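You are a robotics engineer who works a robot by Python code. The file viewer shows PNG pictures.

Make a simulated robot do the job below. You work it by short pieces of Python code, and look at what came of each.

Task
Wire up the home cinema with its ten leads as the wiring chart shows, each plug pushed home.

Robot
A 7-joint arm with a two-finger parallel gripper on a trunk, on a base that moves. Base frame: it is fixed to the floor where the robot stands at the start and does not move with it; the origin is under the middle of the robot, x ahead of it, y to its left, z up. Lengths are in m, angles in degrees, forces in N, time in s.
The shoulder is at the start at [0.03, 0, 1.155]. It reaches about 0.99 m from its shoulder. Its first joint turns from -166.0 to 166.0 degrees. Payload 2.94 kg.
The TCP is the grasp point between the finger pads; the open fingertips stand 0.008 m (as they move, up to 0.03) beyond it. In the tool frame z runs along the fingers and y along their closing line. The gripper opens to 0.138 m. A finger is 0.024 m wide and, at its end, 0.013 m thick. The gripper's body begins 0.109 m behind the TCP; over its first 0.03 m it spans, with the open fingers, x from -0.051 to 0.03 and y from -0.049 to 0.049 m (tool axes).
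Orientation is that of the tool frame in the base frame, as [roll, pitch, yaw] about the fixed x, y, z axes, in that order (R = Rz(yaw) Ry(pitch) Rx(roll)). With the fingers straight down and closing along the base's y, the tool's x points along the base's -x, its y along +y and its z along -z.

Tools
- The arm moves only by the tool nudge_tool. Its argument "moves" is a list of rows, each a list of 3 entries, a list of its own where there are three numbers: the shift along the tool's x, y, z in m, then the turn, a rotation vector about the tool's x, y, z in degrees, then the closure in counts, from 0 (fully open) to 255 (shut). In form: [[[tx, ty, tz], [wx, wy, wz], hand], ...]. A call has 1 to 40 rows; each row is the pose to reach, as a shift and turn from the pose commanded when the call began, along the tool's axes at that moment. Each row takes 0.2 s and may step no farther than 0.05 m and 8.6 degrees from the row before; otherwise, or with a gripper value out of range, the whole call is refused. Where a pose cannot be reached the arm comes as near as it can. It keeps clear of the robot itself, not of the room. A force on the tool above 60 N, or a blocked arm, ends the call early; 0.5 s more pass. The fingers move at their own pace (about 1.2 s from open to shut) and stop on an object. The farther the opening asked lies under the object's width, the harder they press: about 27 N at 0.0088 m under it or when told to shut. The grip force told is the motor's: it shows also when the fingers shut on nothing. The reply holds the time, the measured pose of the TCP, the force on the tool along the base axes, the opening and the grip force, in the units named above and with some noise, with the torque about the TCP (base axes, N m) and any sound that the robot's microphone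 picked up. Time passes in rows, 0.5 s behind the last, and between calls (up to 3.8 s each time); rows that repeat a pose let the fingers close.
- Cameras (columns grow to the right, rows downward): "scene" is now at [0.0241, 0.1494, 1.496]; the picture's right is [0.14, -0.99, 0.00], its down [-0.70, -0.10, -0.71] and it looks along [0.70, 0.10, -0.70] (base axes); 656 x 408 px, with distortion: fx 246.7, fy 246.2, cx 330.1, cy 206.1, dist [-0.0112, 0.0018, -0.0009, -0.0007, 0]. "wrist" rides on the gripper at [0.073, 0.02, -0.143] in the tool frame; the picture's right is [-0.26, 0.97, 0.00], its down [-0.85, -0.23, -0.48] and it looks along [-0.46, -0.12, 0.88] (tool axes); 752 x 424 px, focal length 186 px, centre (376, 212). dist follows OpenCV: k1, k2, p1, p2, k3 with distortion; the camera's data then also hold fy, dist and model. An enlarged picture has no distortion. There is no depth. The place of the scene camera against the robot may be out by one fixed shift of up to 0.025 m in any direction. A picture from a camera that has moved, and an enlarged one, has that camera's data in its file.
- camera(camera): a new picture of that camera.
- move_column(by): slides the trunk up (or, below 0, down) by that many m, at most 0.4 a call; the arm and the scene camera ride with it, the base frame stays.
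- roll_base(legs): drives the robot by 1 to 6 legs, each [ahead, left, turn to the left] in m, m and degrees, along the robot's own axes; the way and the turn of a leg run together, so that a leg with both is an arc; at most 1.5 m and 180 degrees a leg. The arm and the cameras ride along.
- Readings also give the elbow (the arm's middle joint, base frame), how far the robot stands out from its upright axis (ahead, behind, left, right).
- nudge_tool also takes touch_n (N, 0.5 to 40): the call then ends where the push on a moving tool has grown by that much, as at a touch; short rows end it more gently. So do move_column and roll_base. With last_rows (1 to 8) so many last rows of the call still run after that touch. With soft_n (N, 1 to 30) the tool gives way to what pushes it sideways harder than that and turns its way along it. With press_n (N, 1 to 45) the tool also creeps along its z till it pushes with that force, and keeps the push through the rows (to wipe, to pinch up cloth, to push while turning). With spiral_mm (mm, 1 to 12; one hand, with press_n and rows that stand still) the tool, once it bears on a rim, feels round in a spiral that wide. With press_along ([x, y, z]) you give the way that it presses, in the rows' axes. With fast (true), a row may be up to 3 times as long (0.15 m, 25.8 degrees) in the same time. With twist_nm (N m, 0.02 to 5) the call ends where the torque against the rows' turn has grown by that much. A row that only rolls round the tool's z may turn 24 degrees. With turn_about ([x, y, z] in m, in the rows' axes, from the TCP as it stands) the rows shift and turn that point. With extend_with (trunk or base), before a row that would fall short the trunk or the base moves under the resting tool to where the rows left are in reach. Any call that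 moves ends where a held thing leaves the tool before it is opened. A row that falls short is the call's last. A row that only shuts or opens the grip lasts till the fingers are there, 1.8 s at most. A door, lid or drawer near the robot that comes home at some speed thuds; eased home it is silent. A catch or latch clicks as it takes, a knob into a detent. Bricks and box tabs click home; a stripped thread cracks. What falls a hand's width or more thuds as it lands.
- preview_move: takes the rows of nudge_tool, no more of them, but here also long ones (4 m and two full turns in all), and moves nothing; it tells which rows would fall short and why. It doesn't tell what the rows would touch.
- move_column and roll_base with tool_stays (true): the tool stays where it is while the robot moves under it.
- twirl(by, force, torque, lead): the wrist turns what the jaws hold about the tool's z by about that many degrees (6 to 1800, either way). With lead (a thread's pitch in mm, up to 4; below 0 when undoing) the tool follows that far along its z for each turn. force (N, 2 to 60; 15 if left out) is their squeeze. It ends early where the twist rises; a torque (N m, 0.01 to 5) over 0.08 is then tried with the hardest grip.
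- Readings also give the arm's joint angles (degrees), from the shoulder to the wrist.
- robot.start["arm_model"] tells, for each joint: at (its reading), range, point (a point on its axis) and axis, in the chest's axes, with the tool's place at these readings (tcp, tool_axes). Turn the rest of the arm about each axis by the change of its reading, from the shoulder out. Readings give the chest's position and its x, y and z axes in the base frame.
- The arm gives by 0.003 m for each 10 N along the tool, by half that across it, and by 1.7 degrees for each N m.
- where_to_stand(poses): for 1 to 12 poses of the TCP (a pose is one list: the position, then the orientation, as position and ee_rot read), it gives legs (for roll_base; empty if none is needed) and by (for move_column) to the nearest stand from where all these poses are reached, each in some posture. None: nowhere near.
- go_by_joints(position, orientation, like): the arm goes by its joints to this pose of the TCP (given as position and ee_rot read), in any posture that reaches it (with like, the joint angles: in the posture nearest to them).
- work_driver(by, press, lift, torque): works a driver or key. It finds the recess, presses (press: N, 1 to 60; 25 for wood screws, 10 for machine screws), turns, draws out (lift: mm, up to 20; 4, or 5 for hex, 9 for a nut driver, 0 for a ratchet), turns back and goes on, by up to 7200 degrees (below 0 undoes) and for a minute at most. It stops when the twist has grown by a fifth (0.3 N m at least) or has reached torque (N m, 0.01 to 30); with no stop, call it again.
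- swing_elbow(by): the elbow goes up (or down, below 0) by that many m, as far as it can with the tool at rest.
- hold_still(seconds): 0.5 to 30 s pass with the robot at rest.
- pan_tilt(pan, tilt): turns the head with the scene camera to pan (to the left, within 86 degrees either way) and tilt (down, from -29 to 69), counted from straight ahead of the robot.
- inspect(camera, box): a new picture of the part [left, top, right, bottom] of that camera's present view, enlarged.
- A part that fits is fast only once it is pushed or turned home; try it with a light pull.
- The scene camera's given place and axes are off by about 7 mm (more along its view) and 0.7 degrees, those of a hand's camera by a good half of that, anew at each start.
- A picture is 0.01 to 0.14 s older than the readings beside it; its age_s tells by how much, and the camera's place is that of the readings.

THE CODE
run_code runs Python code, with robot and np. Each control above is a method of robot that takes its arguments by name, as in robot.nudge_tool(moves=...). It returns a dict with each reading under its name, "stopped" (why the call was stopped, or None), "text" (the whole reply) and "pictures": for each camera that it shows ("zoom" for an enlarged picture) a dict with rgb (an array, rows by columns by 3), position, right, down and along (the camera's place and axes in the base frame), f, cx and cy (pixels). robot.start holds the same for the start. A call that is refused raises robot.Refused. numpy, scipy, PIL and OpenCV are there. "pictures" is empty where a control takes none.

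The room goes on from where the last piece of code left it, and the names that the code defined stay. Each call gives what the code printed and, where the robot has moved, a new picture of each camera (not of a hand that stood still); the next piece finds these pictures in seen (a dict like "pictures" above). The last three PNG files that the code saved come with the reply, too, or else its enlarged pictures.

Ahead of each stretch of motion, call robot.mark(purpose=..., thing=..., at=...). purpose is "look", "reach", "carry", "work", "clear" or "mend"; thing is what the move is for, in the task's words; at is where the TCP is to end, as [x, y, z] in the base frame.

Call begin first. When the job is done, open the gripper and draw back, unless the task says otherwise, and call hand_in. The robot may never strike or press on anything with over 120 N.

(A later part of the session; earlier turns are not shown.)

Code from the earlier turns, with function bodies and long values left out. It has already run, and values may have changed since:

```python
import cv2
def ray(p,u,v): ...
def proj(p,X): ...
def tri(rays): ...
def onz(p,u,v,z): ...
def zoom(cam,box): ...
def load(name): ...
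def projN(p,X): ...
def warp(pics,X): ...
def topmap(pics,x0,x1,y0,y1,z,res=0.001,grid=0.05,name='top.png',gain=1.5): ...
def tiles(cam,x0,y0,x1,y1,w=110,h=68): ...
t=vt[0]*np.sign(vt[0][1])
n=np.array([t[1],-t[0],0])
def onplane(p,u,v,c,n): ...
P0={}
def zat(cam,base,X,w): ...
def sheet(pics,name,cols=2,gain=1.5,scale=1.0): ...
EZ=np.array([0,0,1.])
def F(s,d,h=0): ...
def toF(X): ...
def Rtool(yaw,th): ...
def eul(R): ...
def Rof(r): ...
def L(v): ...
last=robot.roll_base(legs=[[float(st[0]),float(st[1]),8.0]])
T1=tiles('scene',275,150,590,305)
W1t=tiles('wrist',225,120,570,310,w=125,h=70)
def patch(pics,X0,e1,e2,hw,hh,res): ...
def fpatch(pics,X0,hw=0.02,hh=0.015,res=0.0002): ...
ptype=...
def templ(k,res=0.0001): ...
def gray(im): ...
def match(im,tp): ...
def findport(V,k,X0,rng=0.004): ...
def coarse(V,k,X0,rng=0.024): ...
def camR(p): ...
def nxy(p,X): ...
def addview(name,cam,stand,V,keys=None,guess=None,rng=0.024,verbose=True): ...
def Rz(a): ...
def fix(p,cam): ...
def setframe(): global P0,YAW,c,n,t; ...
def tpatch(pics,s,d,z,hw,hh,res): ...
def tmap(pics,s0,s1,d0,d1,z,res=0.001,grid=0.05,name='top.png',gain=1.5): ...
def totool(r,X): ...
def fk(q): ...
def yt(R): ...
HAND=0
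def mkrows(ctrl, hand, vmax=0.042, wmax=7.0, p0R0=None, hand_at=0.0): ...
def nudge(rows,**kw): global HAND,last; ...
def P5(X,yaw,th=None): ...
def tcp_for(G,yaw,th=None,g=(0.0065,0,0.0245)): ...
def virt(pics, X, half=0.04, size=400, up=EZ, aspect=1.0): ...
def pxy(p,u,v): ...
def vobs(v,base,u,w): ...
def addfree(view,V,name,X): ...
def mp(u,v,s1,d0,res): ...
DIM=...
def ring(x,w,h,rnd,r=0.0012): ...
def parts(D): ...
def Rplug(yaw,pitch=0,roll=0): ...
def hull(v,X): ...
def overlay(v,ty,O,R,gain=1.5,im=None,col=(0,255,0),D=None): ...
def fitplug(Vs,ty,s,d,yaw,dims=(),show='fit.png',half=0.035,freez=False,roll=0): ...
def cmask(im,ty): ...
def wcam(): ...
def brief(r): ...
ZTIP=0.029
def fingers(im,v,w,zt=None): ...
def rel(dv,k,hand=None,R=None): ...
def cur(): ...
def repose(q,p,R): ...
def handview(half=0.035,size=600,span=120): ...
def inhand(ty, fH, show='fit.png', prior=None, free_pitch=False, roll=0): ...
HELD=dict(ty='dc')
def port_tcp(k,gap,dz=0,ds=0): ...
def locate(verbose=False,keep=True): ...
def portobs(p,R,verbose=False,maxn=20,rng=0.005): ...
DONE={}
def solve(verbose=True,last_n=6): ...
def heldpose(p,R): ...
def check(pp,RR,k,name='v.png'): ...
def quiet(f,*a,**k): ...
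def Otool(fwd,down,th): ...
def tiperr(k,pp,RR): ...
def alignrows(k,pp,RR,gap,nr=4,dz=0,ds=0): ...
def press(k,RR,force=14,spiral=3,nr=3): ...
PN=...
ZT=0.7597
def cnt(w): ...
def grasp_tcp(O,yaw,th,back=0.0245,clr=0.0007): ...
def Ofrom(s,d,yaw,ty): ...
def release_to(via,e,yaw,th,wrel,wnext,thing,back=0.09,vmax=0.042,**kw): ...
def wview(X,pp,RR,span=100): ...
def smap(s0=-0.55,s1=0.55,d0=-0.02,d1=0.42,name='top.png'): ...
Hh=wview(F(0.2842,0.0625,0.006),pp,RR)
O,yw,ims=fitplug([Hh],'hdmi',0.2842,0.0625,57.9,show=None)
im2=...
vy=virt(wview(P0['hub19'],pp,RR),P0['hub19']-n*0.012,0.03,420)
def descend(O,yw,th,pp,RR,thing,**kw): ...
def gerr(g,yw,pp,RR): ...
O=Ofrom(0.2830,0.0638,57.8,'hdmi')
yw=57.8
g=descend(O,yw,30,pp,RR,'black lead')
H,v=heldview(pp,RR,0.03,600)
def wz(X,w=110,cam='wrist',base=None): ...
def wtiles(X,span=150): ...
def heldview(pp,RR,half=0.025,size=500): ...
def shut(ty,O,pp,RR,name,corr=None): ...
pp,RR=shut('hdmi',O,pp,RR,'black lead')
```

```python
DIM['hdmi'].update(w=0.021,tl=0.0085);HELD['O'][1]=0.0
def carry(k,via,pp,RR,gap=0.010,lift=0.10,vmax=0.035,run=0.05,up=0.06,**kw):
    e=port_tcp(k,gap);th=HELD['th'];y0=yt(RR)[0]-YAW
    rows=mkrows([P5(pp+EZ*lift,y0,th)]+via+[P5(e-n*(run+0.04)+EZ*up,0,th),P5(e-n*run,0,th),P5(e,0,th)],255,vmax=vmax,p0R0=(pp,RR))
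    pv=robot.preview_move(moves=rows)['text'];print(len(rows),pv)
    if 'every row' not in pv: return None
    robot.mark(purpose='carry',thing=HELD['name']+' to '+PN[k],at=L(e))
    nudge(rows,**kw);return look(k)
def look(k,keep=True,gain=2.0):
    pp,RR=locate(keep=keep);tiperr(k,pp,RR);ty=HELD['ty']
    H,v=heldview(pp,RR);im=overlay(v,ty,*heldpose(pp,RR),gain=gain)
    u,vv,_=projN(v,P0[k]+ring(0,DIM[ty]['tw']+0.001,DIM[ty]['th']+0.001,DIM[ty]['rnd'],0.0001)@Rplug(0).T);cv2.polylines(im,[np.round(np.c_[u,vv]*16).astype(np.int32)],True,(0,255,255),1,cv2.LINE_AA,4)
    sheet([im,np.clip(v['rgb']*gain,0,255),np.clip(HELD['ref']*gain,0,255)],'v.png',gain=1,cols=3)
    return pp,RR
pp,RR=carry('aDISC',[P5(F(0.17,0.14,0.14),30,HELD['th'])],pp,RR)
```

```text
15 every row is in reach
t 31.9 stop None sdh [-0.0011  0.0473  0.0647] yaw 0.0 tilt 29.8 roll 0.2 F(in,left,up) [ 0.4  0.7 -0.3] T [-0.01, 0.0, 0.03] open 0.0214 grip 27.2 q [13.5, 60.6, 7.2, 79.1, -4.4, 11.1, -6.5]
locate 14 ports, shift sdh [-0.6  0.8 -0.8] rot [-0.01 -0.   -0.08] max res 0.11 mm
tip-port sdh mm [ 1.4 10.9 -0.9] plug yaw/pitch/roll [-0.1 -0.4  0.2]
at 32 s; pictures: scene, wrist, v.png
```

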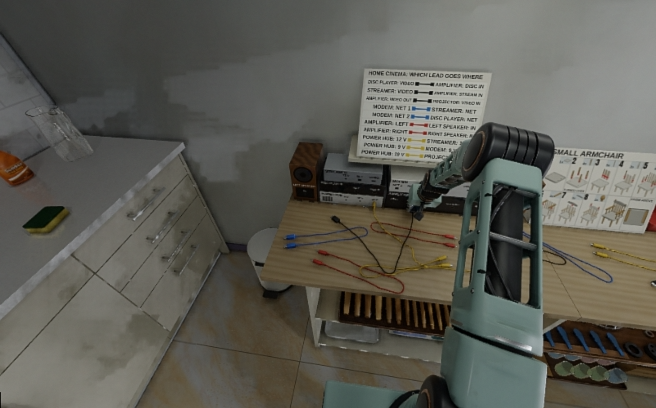

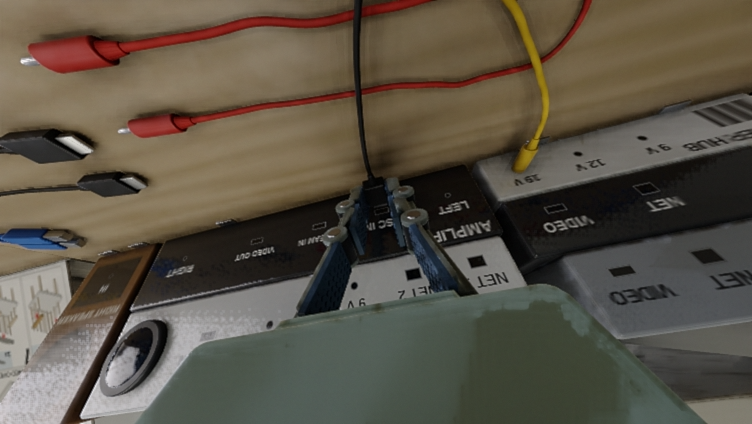

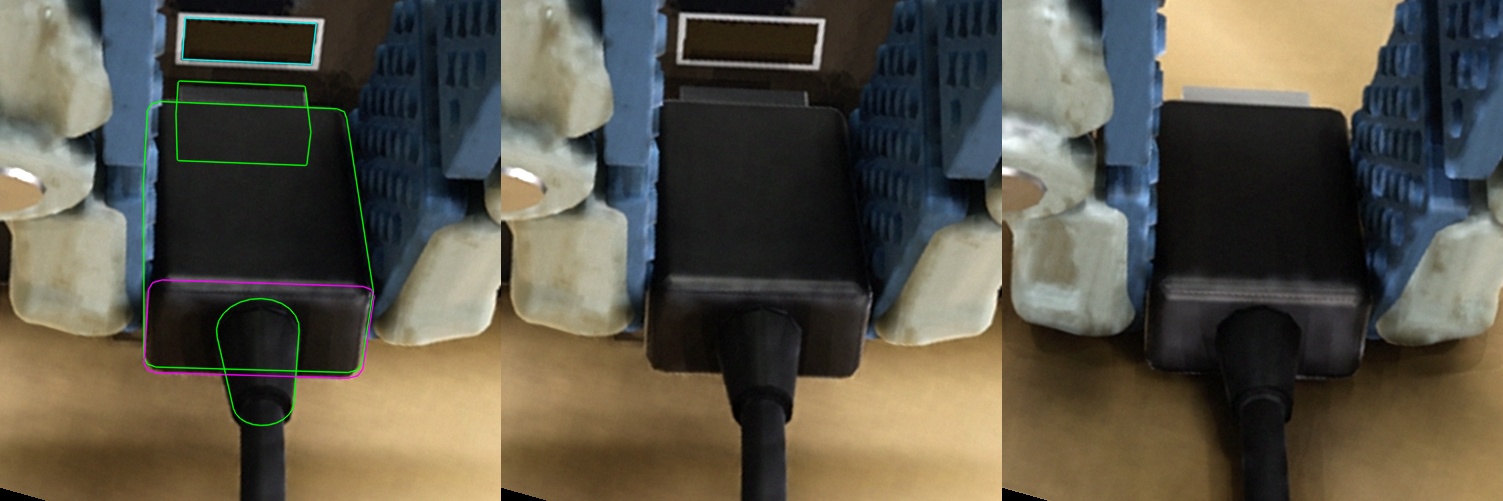

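```python
def align(k,pp,RR,gap=0.002,**kw):
    robot.mark(purpose='carry',thing=HELD['name']+' to '+PN[k],at=L(port_tcp(k,gap)))
    nudge(alignrows(k,pp,RR,gap,**kw));return look(k,keep=False)
pp,RR=align('aDISC',pp,RR)
```

```text
t 32.9 stop None sdh [-0.0022  0.0387  0.0658] yaw -0.0 tilt 30.6 roll -0.3 F(in,left,up) [-0.6 -0.2  1. ] T [0.0, -0.05, 0.04] open 0.0214 grip 26.9 q [13.0, 61.4, 6.7, 77.3, -4.4, 11.3, -6.3]
locate 14 ports, shift sdh [-0.7  0.6 -0.9] rot [ 0.02 -0.03 -0.09] max res 0.07 mm
tip-port sdh mm [0.  1.8 0.6] plug yaw/pitch/roll [-0.1  0.4 -0.3]
at 33 s; pictures: scene, wrist, v.png
```

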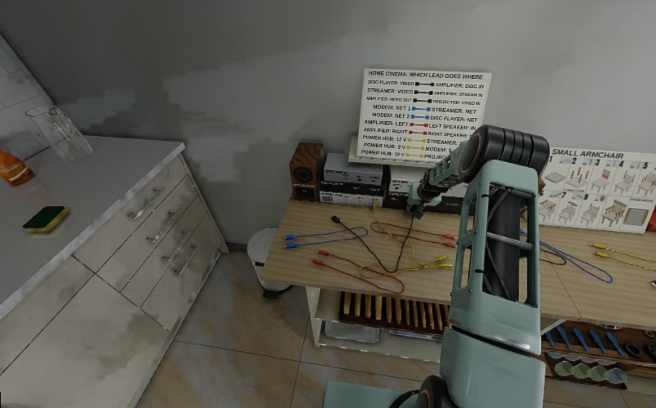

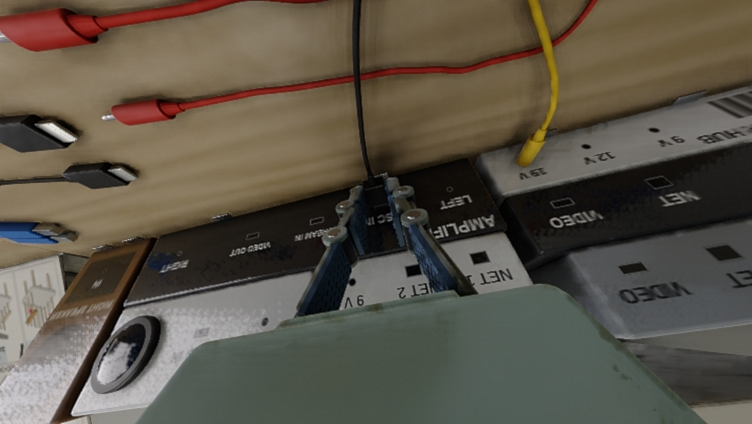

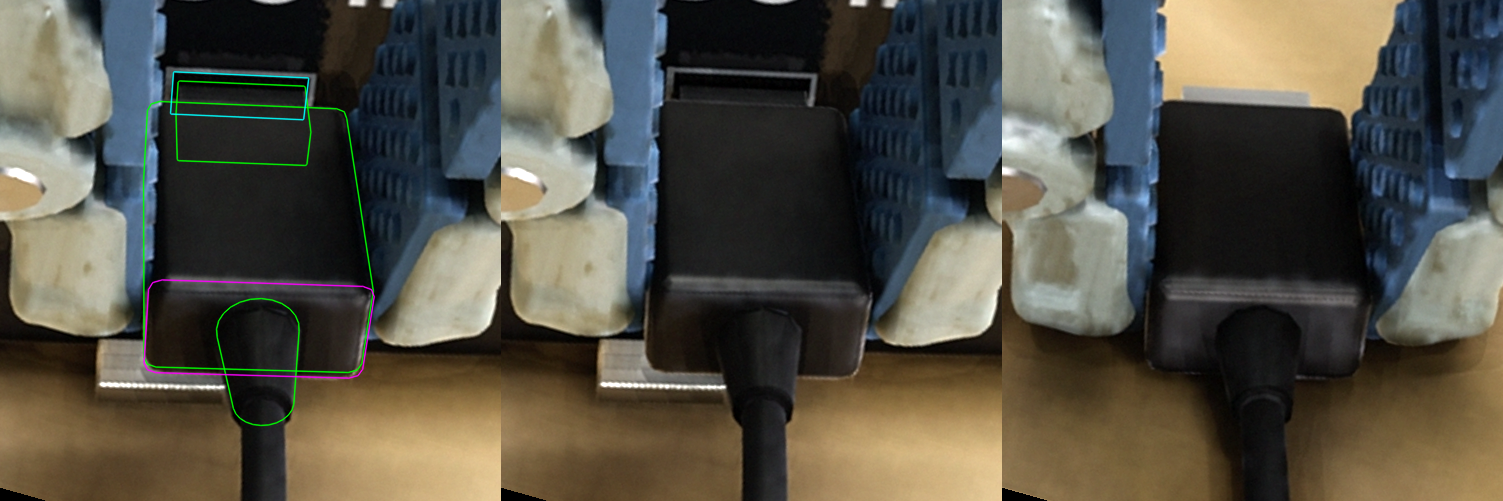

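```python
def seated(k,gain=2.0):
    pp,RR=locate(keep=False);tiperr(k,pp,RR);ty=HELD['ty']
    H,v=heldview(pp,RR)
    print('seated plug would be in hand at',Rtool(0,HELD['th'])@(RR.T@(P0[k]-pp)),'assumed',Rtool(0,HELD['th'])@HELD['O'])
    sheet([overlay(v,ty,P0[k],Rplug(0),gain=gain),np.clip(v['rgb']*gain,0,255),np.clip(HELD['ref']*gain,0,255)],'v.png',gain=1,cols=3)
    return pp,RR
press('aDISC',RR,force=15)
pp,RR=seated('aDISC')
```

```text
t 36.4 stop stopped in row 3: it sank and bears again, or is held from two sides; the commanded pose is now the measured one sdh [-0.0025  0.0285  0.0671] yaw 0.1 tilt 27.3 roll 0.1 F(in,left,up) [-4.6 -0.   1.6] T [-0.02, 0.0, 0.01] open 0.0214 grip 27.2 q [12.7, 63.6, 6.9, 70.4, -4.3, 19.4, -6.4]
  > mean force: [-7.45, -0.67, 1.66]
  > the tool went since the first touch: [0.0071, 0.0007, 0.0016]
  > heard: snap
  > stopped in row 3: it sank and bears again, or is held from two sides; the commanded pose is now the measured one
locate 14 ports, shift sdh [-0.7  0.4 -0.3] rot [-0.03  0.03 -0.11] max res 0.16 mm
tip-port sdh mm [-0.1 -7.   0.5] plug yaw/pitch/roll [ 0.  -2.9  0. ]
seated plug would be in hand at [ 0.0303  0.0001 -0.0264] assumed [ 0.0288  0.     -0.0256]
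at 36 s; pictures: scene, wrist, v.png
```

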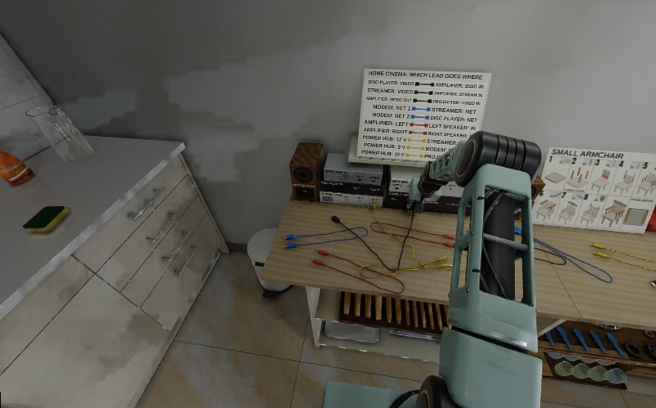

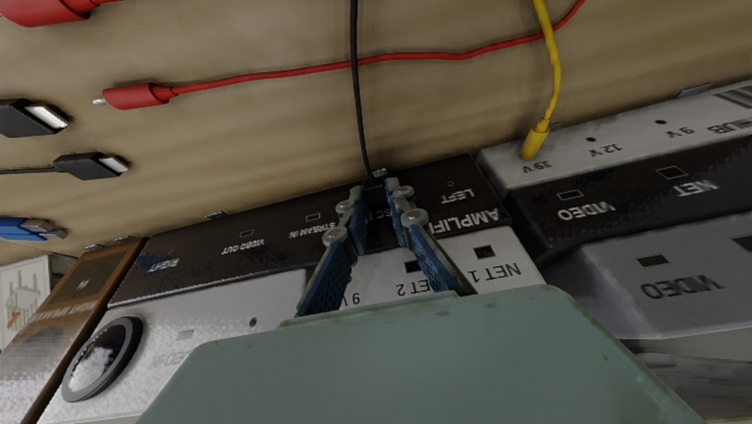

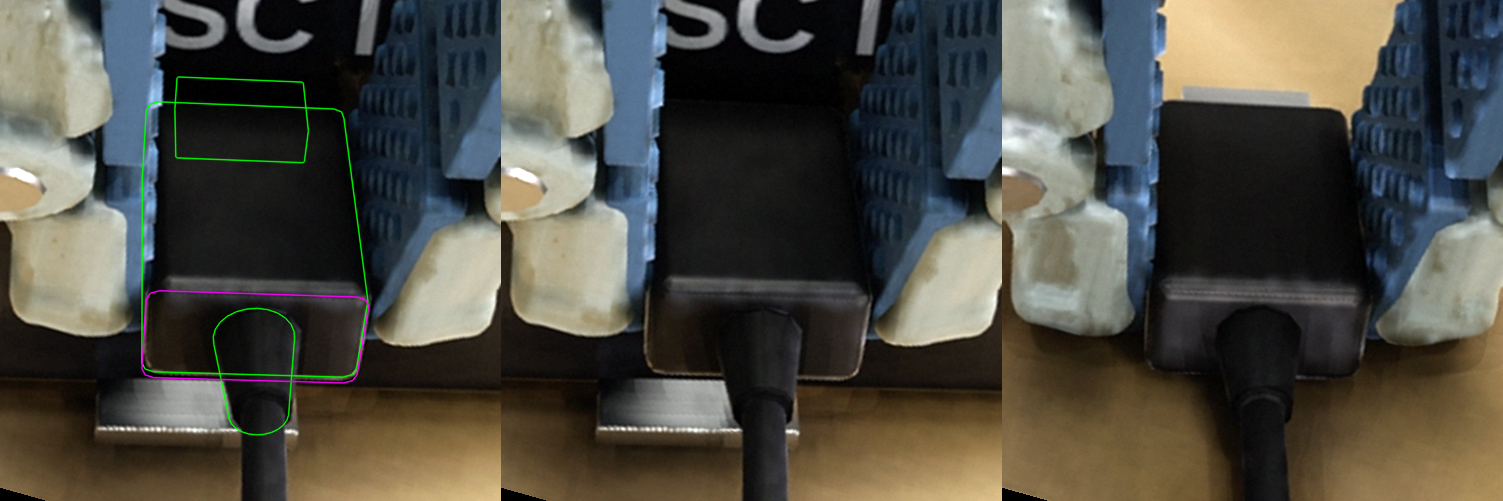

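```python
DONE['aDISC']='KL1'
def sfit(ty,s,d,yw,**kw):
    Sk=[fix(wz(F(s,d,0.006),60,'scene'),'scene')]
    return fitplug([Sk],ty,s,d,yw,**kw)[:2]
O,yw=sfit('hdmi',0.305,0.101,51)
g=grasp_tcp(O,yw,30)
release_to([],g+EZ*0.035,yw,30,0.031,0.033,'black lead')
pp,RR=locate()
q=toF(O-Rplug(yw)[:,0]*0.015)
O,yw,ims=fitplug([wview(O,pp,RR)],'hdmi',q[0],q[1],yw,show=None)
def sseat(k,Vs=None,gain=2.0):
    X=P0[k]-n*0.012;Vs=Vs or [fix(wz(X,50,'scene'),'scene')];vy=virt(Vs,X,0.03,420)
    return [overlay(vy,ptype[k],P0[k],Rplug(0),gain=gain),np.clip(vy['rgb']*gain,0,255)]
sheet(ims+sseat('aDISC'),'fit.png',cols=3,gain=1)
```

```text
hdmi centre [0.3042 0.1019 0.0058] yaw 53.6 {}
14 every row is in reach
t 37.4 stop None sdh [-0.0026  0.0284  0.0673] yaw 0.1 tilt 27.4 roll 0.1 F(in,left,up) [-0.  -0.2  0.1] T [-0.02, 0.0, 0.01] open 0.0309 grip 0.0 q [12.7, 63.5, 6.9, 70.6, -4.3, 19.1, -6.4]
  > mean force: [0.09, 0.05, -0.45]
t 40.6 stop None sdh [0.2928 0.1079 0.0659] yaw 53.7 tilt 29.7 roll 0.3 F(in,left,up) [-0.1 -0.2 -0.1] T [0.03, 0.04, 0.0] open 0.0331 grip 0.1 q [10.9, 65.4, 32.7, 79.3, -16.3, 20.9, -39.1]
locate 7 ports, shift sdh [-1.3  0.7 -0.4] rot [ 0.08  0.05 -0.08] max res 1.57 mm
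hdmi centre [0.303  0.102  0.0058] yaw 51.8 {}
at 41 s; pictures: scene, wrist, fit.png
```

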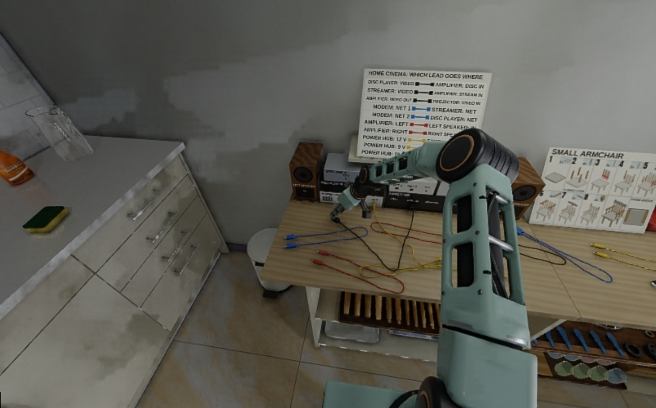

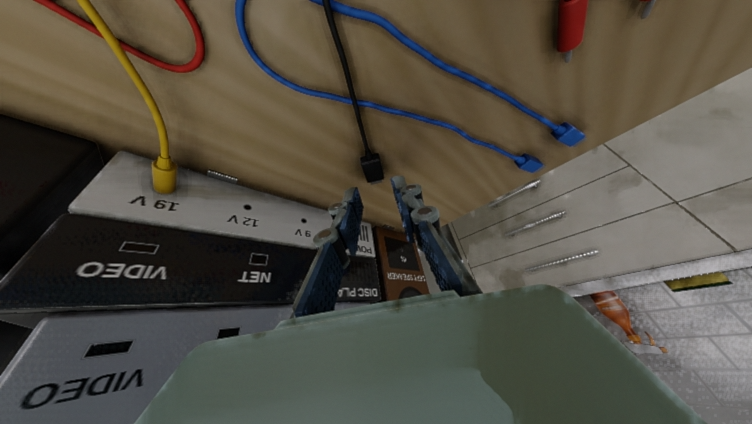

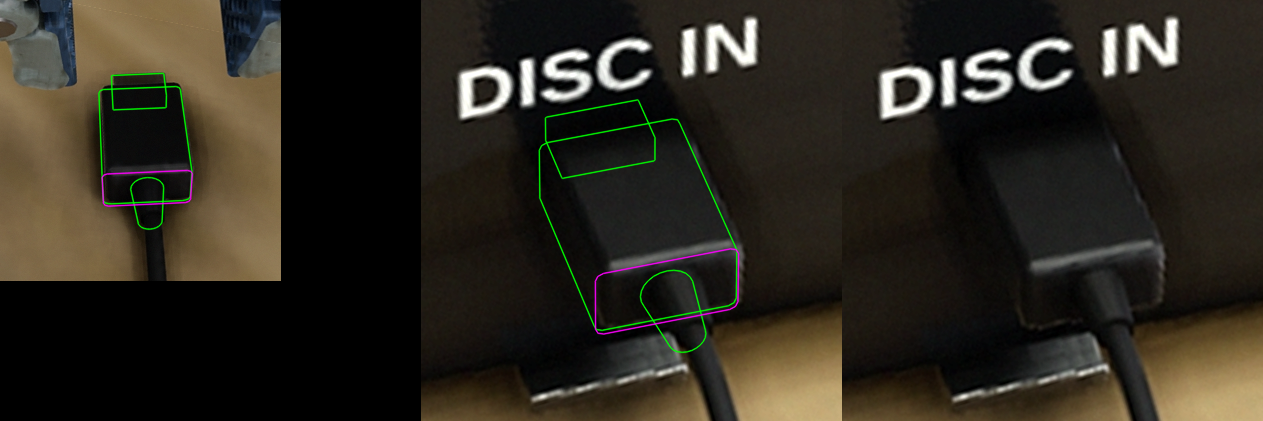

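```python
def shut(ty,O,pp,RR,name,corr=None,lat=0.0):
    robot.mark(purpose='reach',thing=name,at=L(pp))
    dv=[0,0,0] if corr is None else L(RR.T@corr)
    nudge(([[dv,[0,0,0],HAND]] if corr is not None else [])+[[dv,[0,0,0],255]])
    p2,R2=locate(keep=False)
    Ot=R2.T@(O-p2);Ot[1]=lat
    HELD.clear();HELD.update(ty=ty,O=Ot,th=yt(R2)[1],name=name)
    print('held fwd/down',Rtool(0,HELD['th'])@Ot,HELD['th'])
    H,v=heldview(p2,R2);HELD['ref']=v['rgb']
    sheet([overlay(v,ty,*heldpose(p2,R2),gain=2.0),np.clip(v['rgb']*2.,0,255)],'v.png',gain=1)
    return p2,R2
def pick(ty,O,yw,th,pp,RR,name,**kw):
    g=descend(O,yw,th,pp,RR,name,**kw)
    pp,RR=locate(keep=False);e=gerr(g,yw,pp,RR)
    if abs(e[1])>0.003 or abs(e[0])>0.003 or e[2]>0.0016 or last['force'][2]>8 or last['stopped']:
        H,v=heldview(pp,RR,0.03,600);sheet([overlay(v,ty,O,Rplug(yw),gain=1.6)],'v.png',gain=1,cols=1);print('NOT SHUT');return pp,RR
    return shut(ty,O,pp,RR,name)
yw=52;O=Ofrom(0.3038,0.1014,yw,'hdmi')
pp,RR=pick('hdmi',O,yw,30,pp,RR,'black lead')
```

```text
t 41.8 stop None sdh [0.2951 0.11   0.0323] yaw 52.2 tilt 30.1 roll -0.0 F(in,left,up) [-0.5 -0.1  1.2] T [0.01, 0.01, 0.01] open 0.0331 grip 0.0 q [9.4, 68.4, 30.7, 79.0, -16.5, 16.7, -38.0]
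locate 5 ports, shift sdh [-1.5  0.1 -0.4] rot [ 0.1   0.   -0.08] max res 0.06 mm
grasp err (along,left,up) mm [0.2 0.5 0.1] A over table 0.8
t 42.5 stop None sdh [0.2946 0.1099 0.0327] yaw 52.2 tilt 30.0 roll -0.0 F(in,left,up) [-0.5 -0.6  0. ] T [0.02, -0.02, -0.03] open 0.0212 grip 26.9 q [9.4, 68.5, 30.7, 79.0, -16.5, 16.8, -38.0]
  > mean force: [-0.07, 0.04, 0.31]
locate 5 ports, shift sdh [-1.4 -0.4 -0.9] rot [ 0.08  0.01 -0.08] max res 0.06 mm
held fwd/down [ 0.0284  0.     -0.026 ] 30.103613731046323
at 43 s; pictures: scene, wrist, v.png
```

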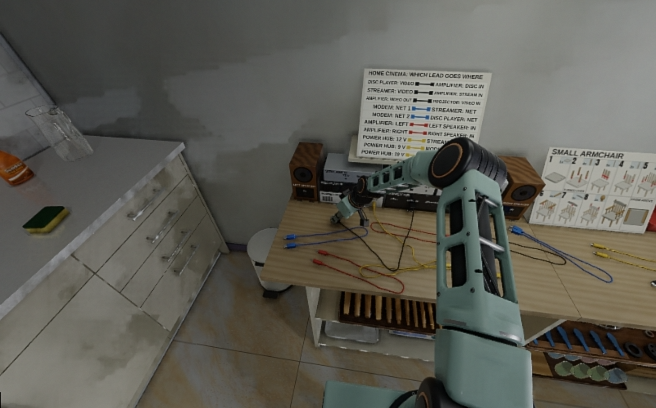

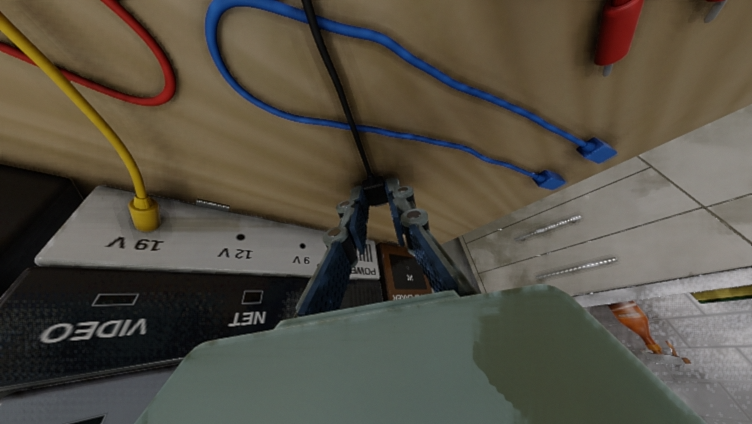

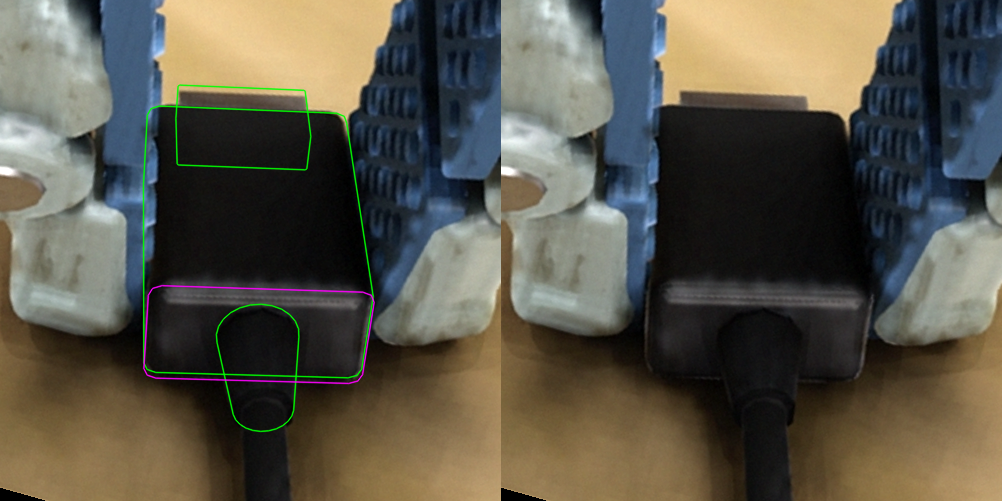

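```python
HELD['O']=Otool(0.0294,0.0264,HELD['th'])
pp,RR=carry('dVID',[],pp,RR,gap=0.008,lift=0.09,up=0.04)
pp,RR=align('dVID',pp,RR)
```

```text
12 every row is in reach
t 45.4 stop None sdh [0.1583 0.0471 0.1097] yaw -0.2 tilt 30.3 roll 0.3 F(in,left,up) [0.  0.2 0.3] T [-0.01, -0.01, 0.04] open 0.0212 grip 27.2 q [-11.7, 55.4, -7.7, 81.0, 5.5, 13.9, 5.3]
locate 15 ports, shift sdh [-0.5  0.2 -0.7] rot [-0.09 -0.01 -0.09] max res 0.23 mm
tip-port sdh mm [0.7 9.2 1.8] plug yaw/pitch/roll [-0.3  0.2  0.2]
t 46.5 stop None sdh [0.1577 0.0402 0.1064] yaw 0.3 tilt 30.3 roll -0.3 F(in,left,up) [0.4 0.1 0.4] T [0.01, -0.01, -0.03] open 0.0212 grip 26.5 q [-11.5, 56.6, -7.7, 79.0, 5.2, 14.8, 4.9]
locate 15 ports, shift sdh [-0.9  0.  -0. ] rot [-0.02 -0.02 -0.06] max res 0.14 mm
tip-port sdh mm [-0.1  2.1 -0.8] plug yaw/pitch/roll [ 0.3  0.2 -0.3]
at 46 s; pictures: scene, wrist, v.png
```

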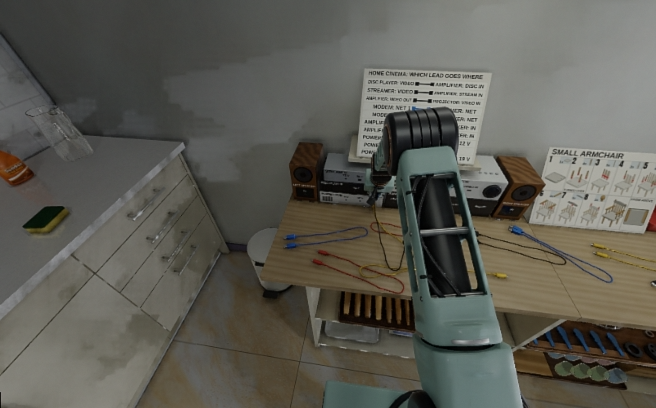

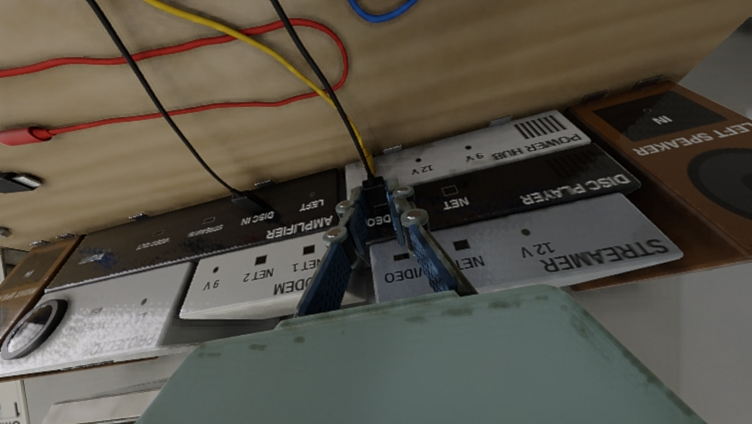

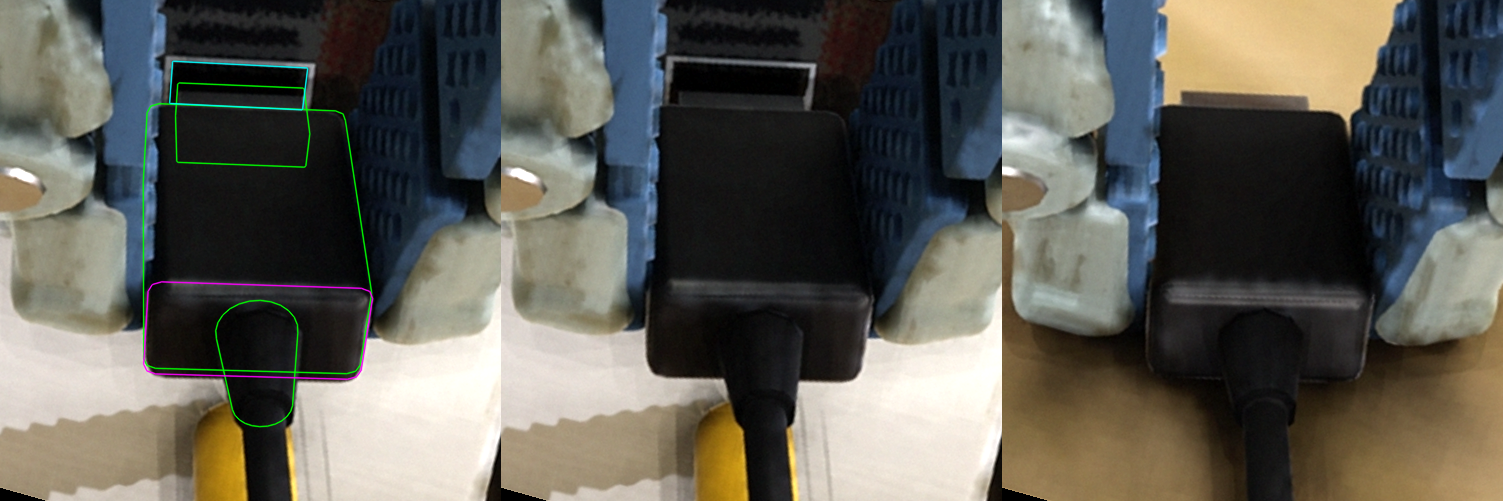

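```python
def push(k,pp,RR,force=14,extra=0.007,step=0.001,gain=0.7):
    er=toF(heldpose(pp,RR)[0]+heldpose(pp,RR)[1][:,0]*DIM[HELD['ty']]['tl'])-toF(P0[k])
    tot=er[1]+DIM[HELD['ty']]['tl']+extra;N=int(np.ceil(tot/step));cor=(-er[0]*t-er[2]*EZ)*gain
    rows=[[L(RR.T@(n*tot*(i+1)/N+cor*min(1,(i+1)*step/max(er[1]-0.0005,step)))),[0,0,0],HAND] for i in range(N)]
    robot.mark(purpose='work',thing='push the plug home: '+PN[k],at=L(port_tcp(k,-DIM[HELD['ty']]['tl'])))
    return nudge(rows,touch_n=force)
push('dVID',pp,RR)
pp,RR=seated('dVID')
```

```text
t 50.8 stop stopped in row 18: the force on the tool changed by as much as was asked; the commanded pose now lies on the row's line, as far along as the tool got sdh [0.1582 0.0284 0.1085] yaw 0.1 tilt 29.7 roll -0.2 F(in,left,up) [-3.5 -0.6  2.5] T [0.01, 0.0, -0.05] open 0.0212 grip 26.5 q [-11.2, 58.3, -7.8, 74.9, 5.2, 17.9, 5.2]
  > heard: snap
  > stopped in row 18: the force on the tool changed by as much as was asked; the commanded pose now lies on the row's line, as far along as the tool got
locate 15 ports, shift sdh [-1.2  0.6 -1. ] rot [-0.04  0.02 -0.05] max res 0.15 mm
tip-port sdh mm [-0.1 -8.8 -0.2] plug yaw/pitch/roll [ 0.  -0.4 -0.3]
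seated plug would be in hand at [ 0.0291  0.0001 -0.0263] assumed [ 0.0294  0.     -0.0264]
at 51 s; pictures: scene, wrist, v.png
```

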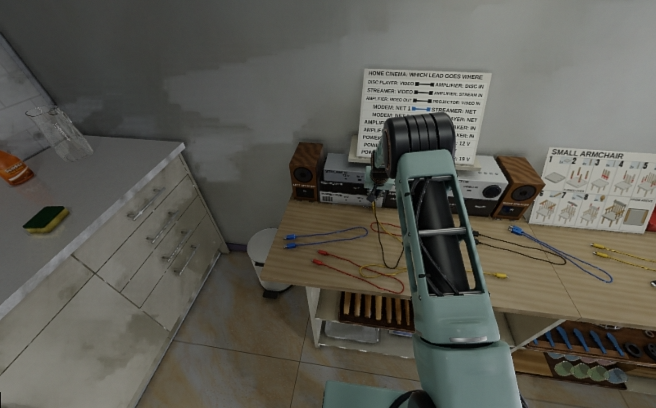

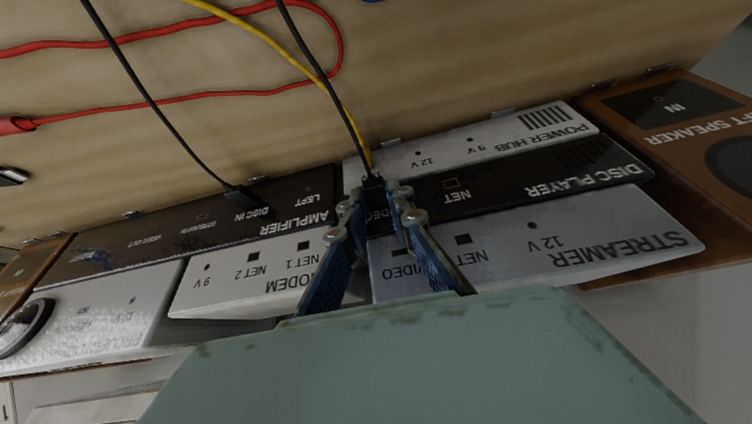

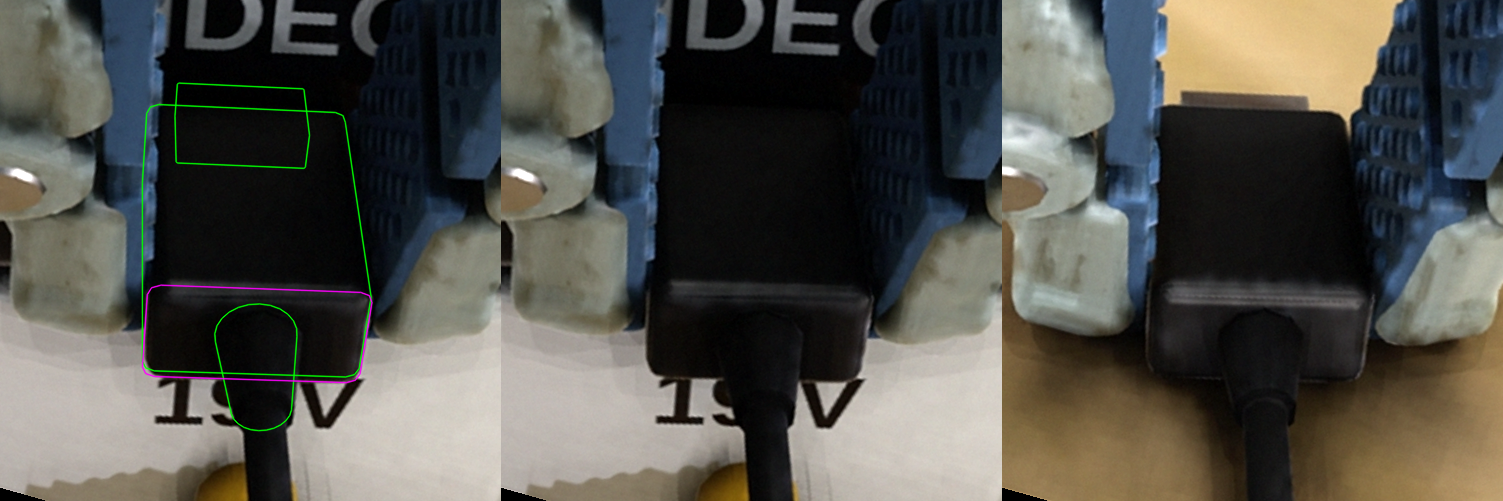

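```python
DONE['dVID']='KL2'
T=smap(-0.3,0.55);tmap(T,-0.15,0.5,0.0,0.41,ZT+0.004,res=0.0006)
```

```text
at 51 s; pictures: top.png
```

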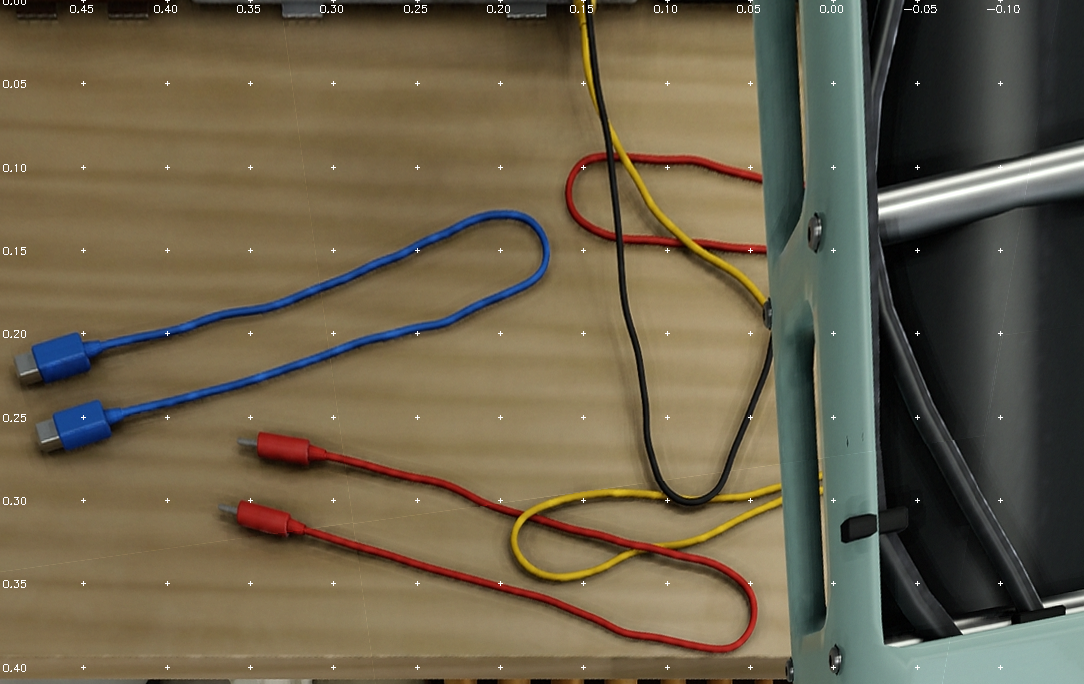

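```python
yw=-72;O=Ofrom(-0.099,0.235,yw,'dc');g=grasp_tcp(O,yw,30)
release_to([P5(F(0.05,0.2,0.2),-35,30)],g+EZ*0.04,yw,30,0.031,0.023,'yellow lead')
pp,RR=locate()
Hh=wview(O,pp,RR,140)
O,yw,ims=fitplug([Hh],'dc',-0.099,0.235,yw,show=None)
sheet([ims[0],tmap(Hh,-0.16,-0.02,0.19,0.31,ZT+0.0065,res=0.0003,grid=0.02,name=None)],'fit.png',gain=1)
```

```text
17 every row is in reach
t 51.9 stop None sdh [0.1582 0.0284 0.1086] yaw 0.1 tilt 29.7 roll -0.2 F(in,left,up) [ 0.3 -0.7  0.2] T [0.01, -0.03, 0.01] open 0.0307 grip 0.2 q [-11.2, 58.2, -7.8, 75.1, 5.2, 17.7, 5.2]
  > mean force: [-0.03, -0.09, -0.73]
t 55.5 stop None sdh [-0.0865  0.2395  0.0695] yaw -72.1 tilt 29.9 roll 0.5 F(in,left,up) [0.7 0.6 0. ] T [0.0, -0.01, 0.01] open 0.0227 grip 0.0 q [-27.4, 60.1, -43.0, 104.7, 24.6, 17.4, 54.9]
locate 6 ports, shift sdh [ 0.1 -0.1 -0.4] rot [ 0.   -0.04  0.01] max res 0.17 mm
dc centre [-0.0914  0.2366  0.0065] yaw -61.3 {}
at 55 s; pictures: scene, wrist, fit.png
```

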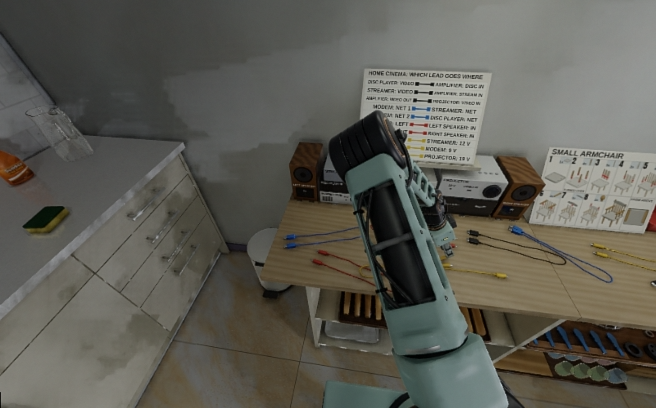

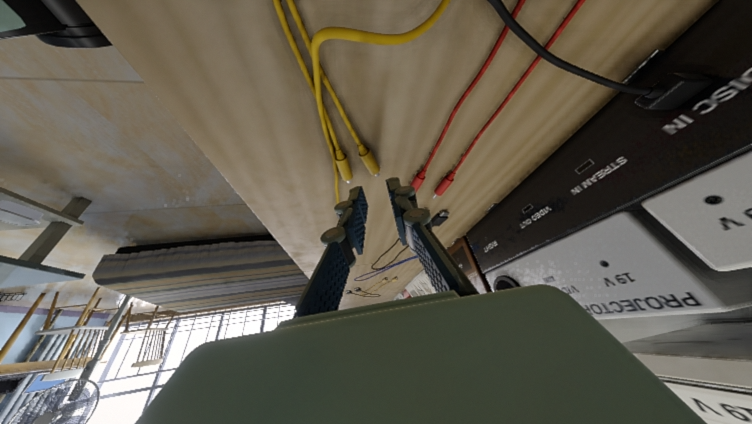

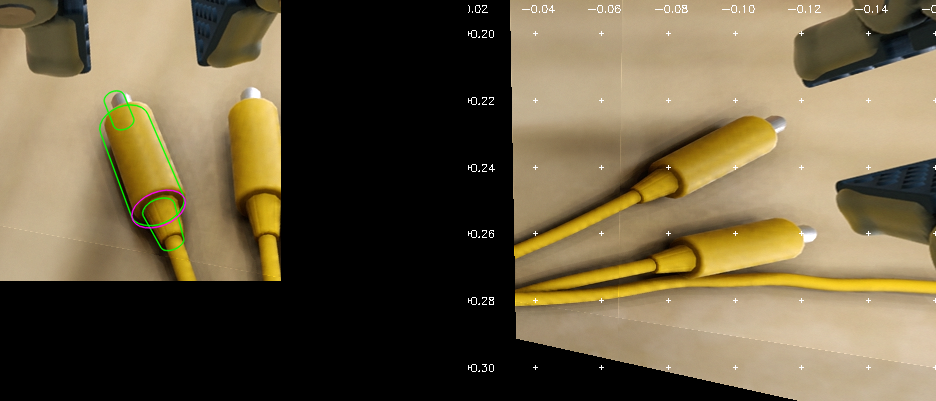

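```python
def cmask(im,ty):
    a=cv2.GaussianBlur(im.astype(np.float32),(0,0),0.8);r,g,b=a[...,0],a[...,1],a[...,2];s=r+g+b+3
    if ty=='dc':
        y=g-b;m=np.median(y[s>np.percentile(s,40)]);f=(y/m-1.4)/0.25
    elif ty=='rca': f=np.minimum((r/s-0.55)/0.06,((r-g)/np.percentile(s,70)-0.1)/0.03)
    elif ty=='net': f=np.minimum((b/s-0.41)/0.05,(b-25)/10)
    else: f=np.minimum((0.36-s/np.percentile(s,80))/0.06,(0.20-(r-b)/s)/0.05)
    return np.clip(0.5+0.5*f,0,1)
O,yw,im1=fitplug([Hh],'dc',-0.093,0.236,-62,show=None)
Ob,ywb,im2=fitplug([Hh],'dc',-0.101,0.265,-78,show=None)
sheet(im1+im2,'fit.png',gain=1,scale=1.6)
Ra=Rplug(yw)
for b_ in(0,0.01,0.02,0.03,0.04): print(Ra.T@(Ob-Rplug(ywb)[:,0]*b_-O))
```

```text
dc centre [-0.0928  0.2371  0.0065] yaw -62.7 {}
dc centre [-0.0998  0.2645  0.0065] yaw -78.7 {}
[-0.0069 -0.0317  0.    ]
[-0.0165 -0.0289  0.    ]
[-0.0261 -0.0262  0.    ]
[-0.0357 -0.0234  0.    ]
[-0.0453 -0.0207  0.    ]
at 55 s; pictures: fit.png
```

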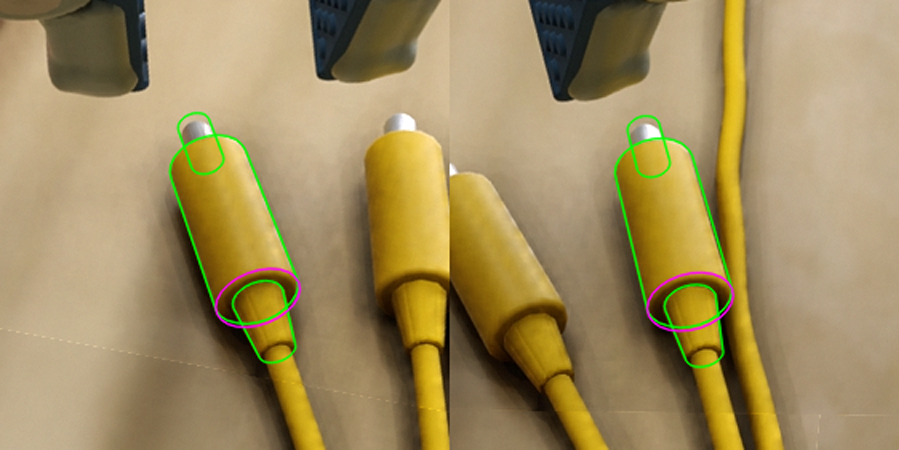

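```python
ywg=-64.5;Og=O+Rplug(yw)[:,1]*0.0043+Rplug(yw)[:,0]*0.0005
g=grasp_tcp(Og,ywg,30)
robot.mark(purpose='reach',thing='yellow lead',at=L(g))
nudge(mkrows([P5(g+EZ*0.03,ywg,30),P5(g+EZ*0.02,ywg,30),P5(g,ywg,30)],HAND,vmax=0.007,p0R0=(pp,RR)),touch_n=7)
pp,RR=locate(keep=False);e=gerr(g,ywg,pp,RR)
H,v=heldview(pp,RR,0.03,600);sheet([overlay(v,'dc',O,Rplug(yw),gain=1.6)],'v.png',gain=1,cols=1)
```

```text
t 57.9 stop None sdh [-0.0799  0.2375  0.0317] yaw -64.5 tilt 30.2 roll -0.2 F(in,left,up) [-1.  -0.4 -1.4] T [-0.03, 0.03, 0.0] open 0.0227 grip 0.0 q [-24.2, 62.1, -37.2, 105.6, 23.3, 9.1, 50.3]
locate 4 ports, shift sdh [ 0.8  0.2 -0.3] rot [ 0.06  0.01 -0.01] max res 0.08 mm
grasp err (along,left,up) mm [ 0.7  0.6 -0.4] A over table 0.3
at 58 s; pictures: scene, wrist, v.png
```

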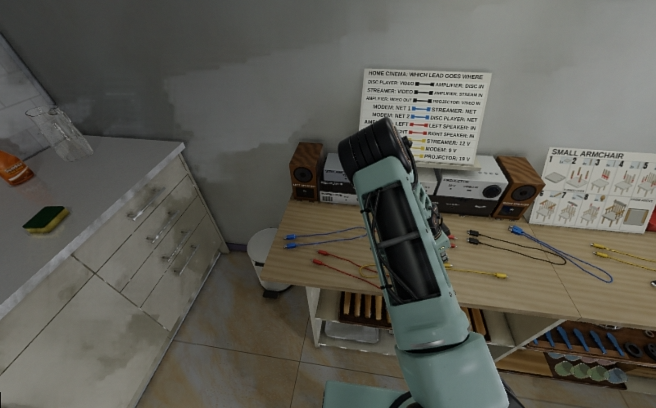

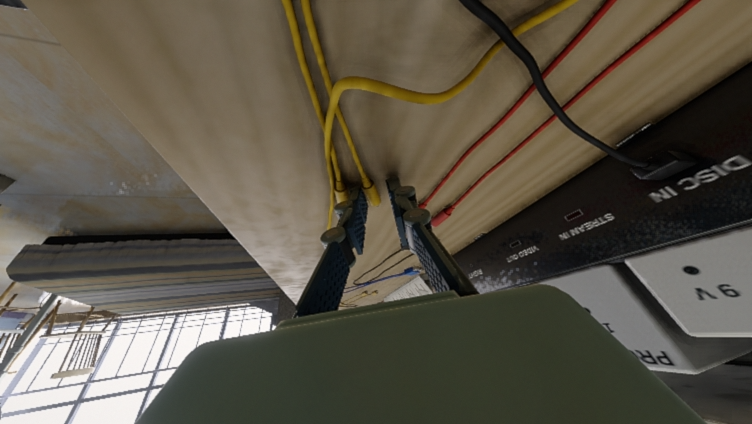

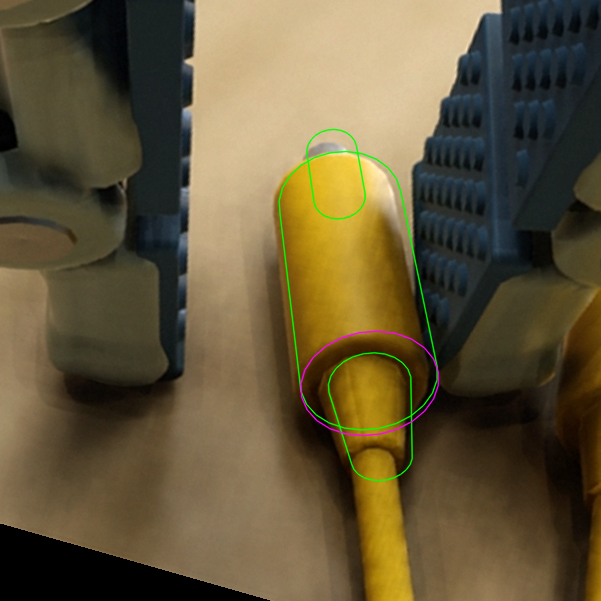

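```python
DIM['dc'].update(tl=0.008)
pp,RR=shut('dc',O,pp,RR,'yellow lead',lat=-0.0002)
```

```text
t 58.4 stop None sdh [-0.0799  0.2374  0.0316] yaw -64.5 tilt 30.2 roll -0.2 F(in,left,up) [-0.3 -0.6 -0.2] T [0.0, -0.06, -0.06] open 0.0131 grip 26.8 q [-24.2, 62.1, -37.2, 105.6, 23.3, 9.1, 50.3]
  > mean force: [-0.11, 0.38, -0.05]
locate 4 ports, shift sdh [ 0.8  0.2 -0.4] rot [ 0.05  0.01 -0.  ] max res 0.03 mm
held fwd/down [ 0.0275 -0.0002 -0.0247] 30.152474585352017
at 58 s; pictures: scene, wrist, v.png
```

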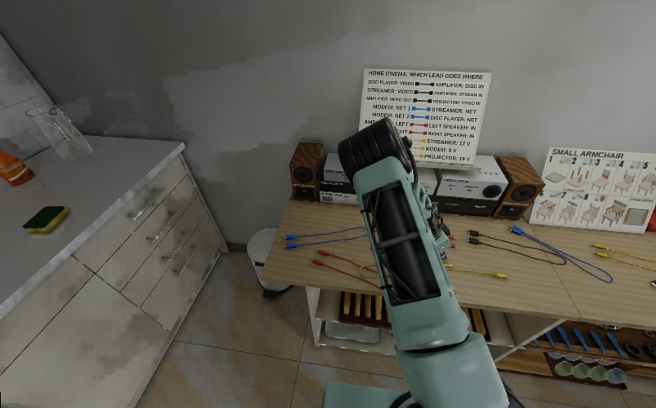

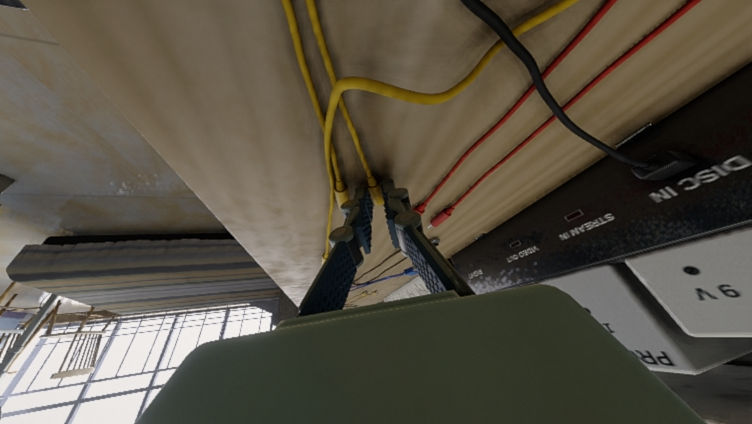

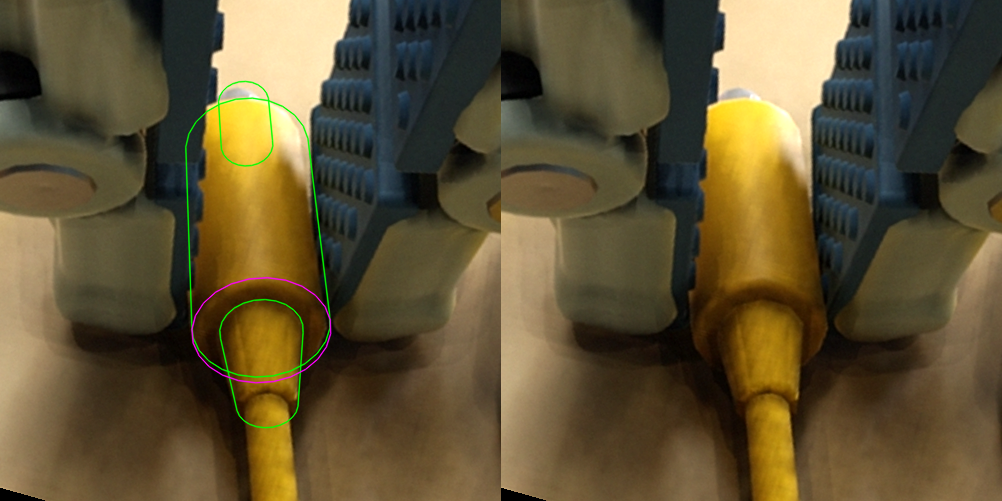

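```python
HELD['O']=Otool(0.0280,0.0250,HELD['th'])
pp,RR=carry('hub12',[P5(F(0.08,0.29,0.17),-45,HELD['th']),P5(F(0.24,0.25,0.15),-10,HELD['th'])],pp,RR,gap=0.008,lift=0.10,vmax=0.03)
T=smap(-0.4,0.55)
```

```text
20 every row is in reach
t 62.9 stop None sdh [0.2107 0.0451 0.0533] yaw 0.3 tilt 30.2 roll 0.1 F(in,left,up) [-0.4  0.5 -0.2] T [0.03, 0.0, 0.0] open 0.0128 grip 26.9 q [-16.8, 63.4, -8.3, 75.4, -1.6, 12.1, 17.2]
locate 8 ports, shift sdh [-0.2 -0.1 -0.7] rot [-0.01  0.01 -0.08] max res 0.15 mm
tip-port sdh mm [-1.2  9.   0.7] plug yaw/pitch/roll [0.3 0.  0.1]
at 63 s; pictures: scene, wrist, v.png, top.png
```

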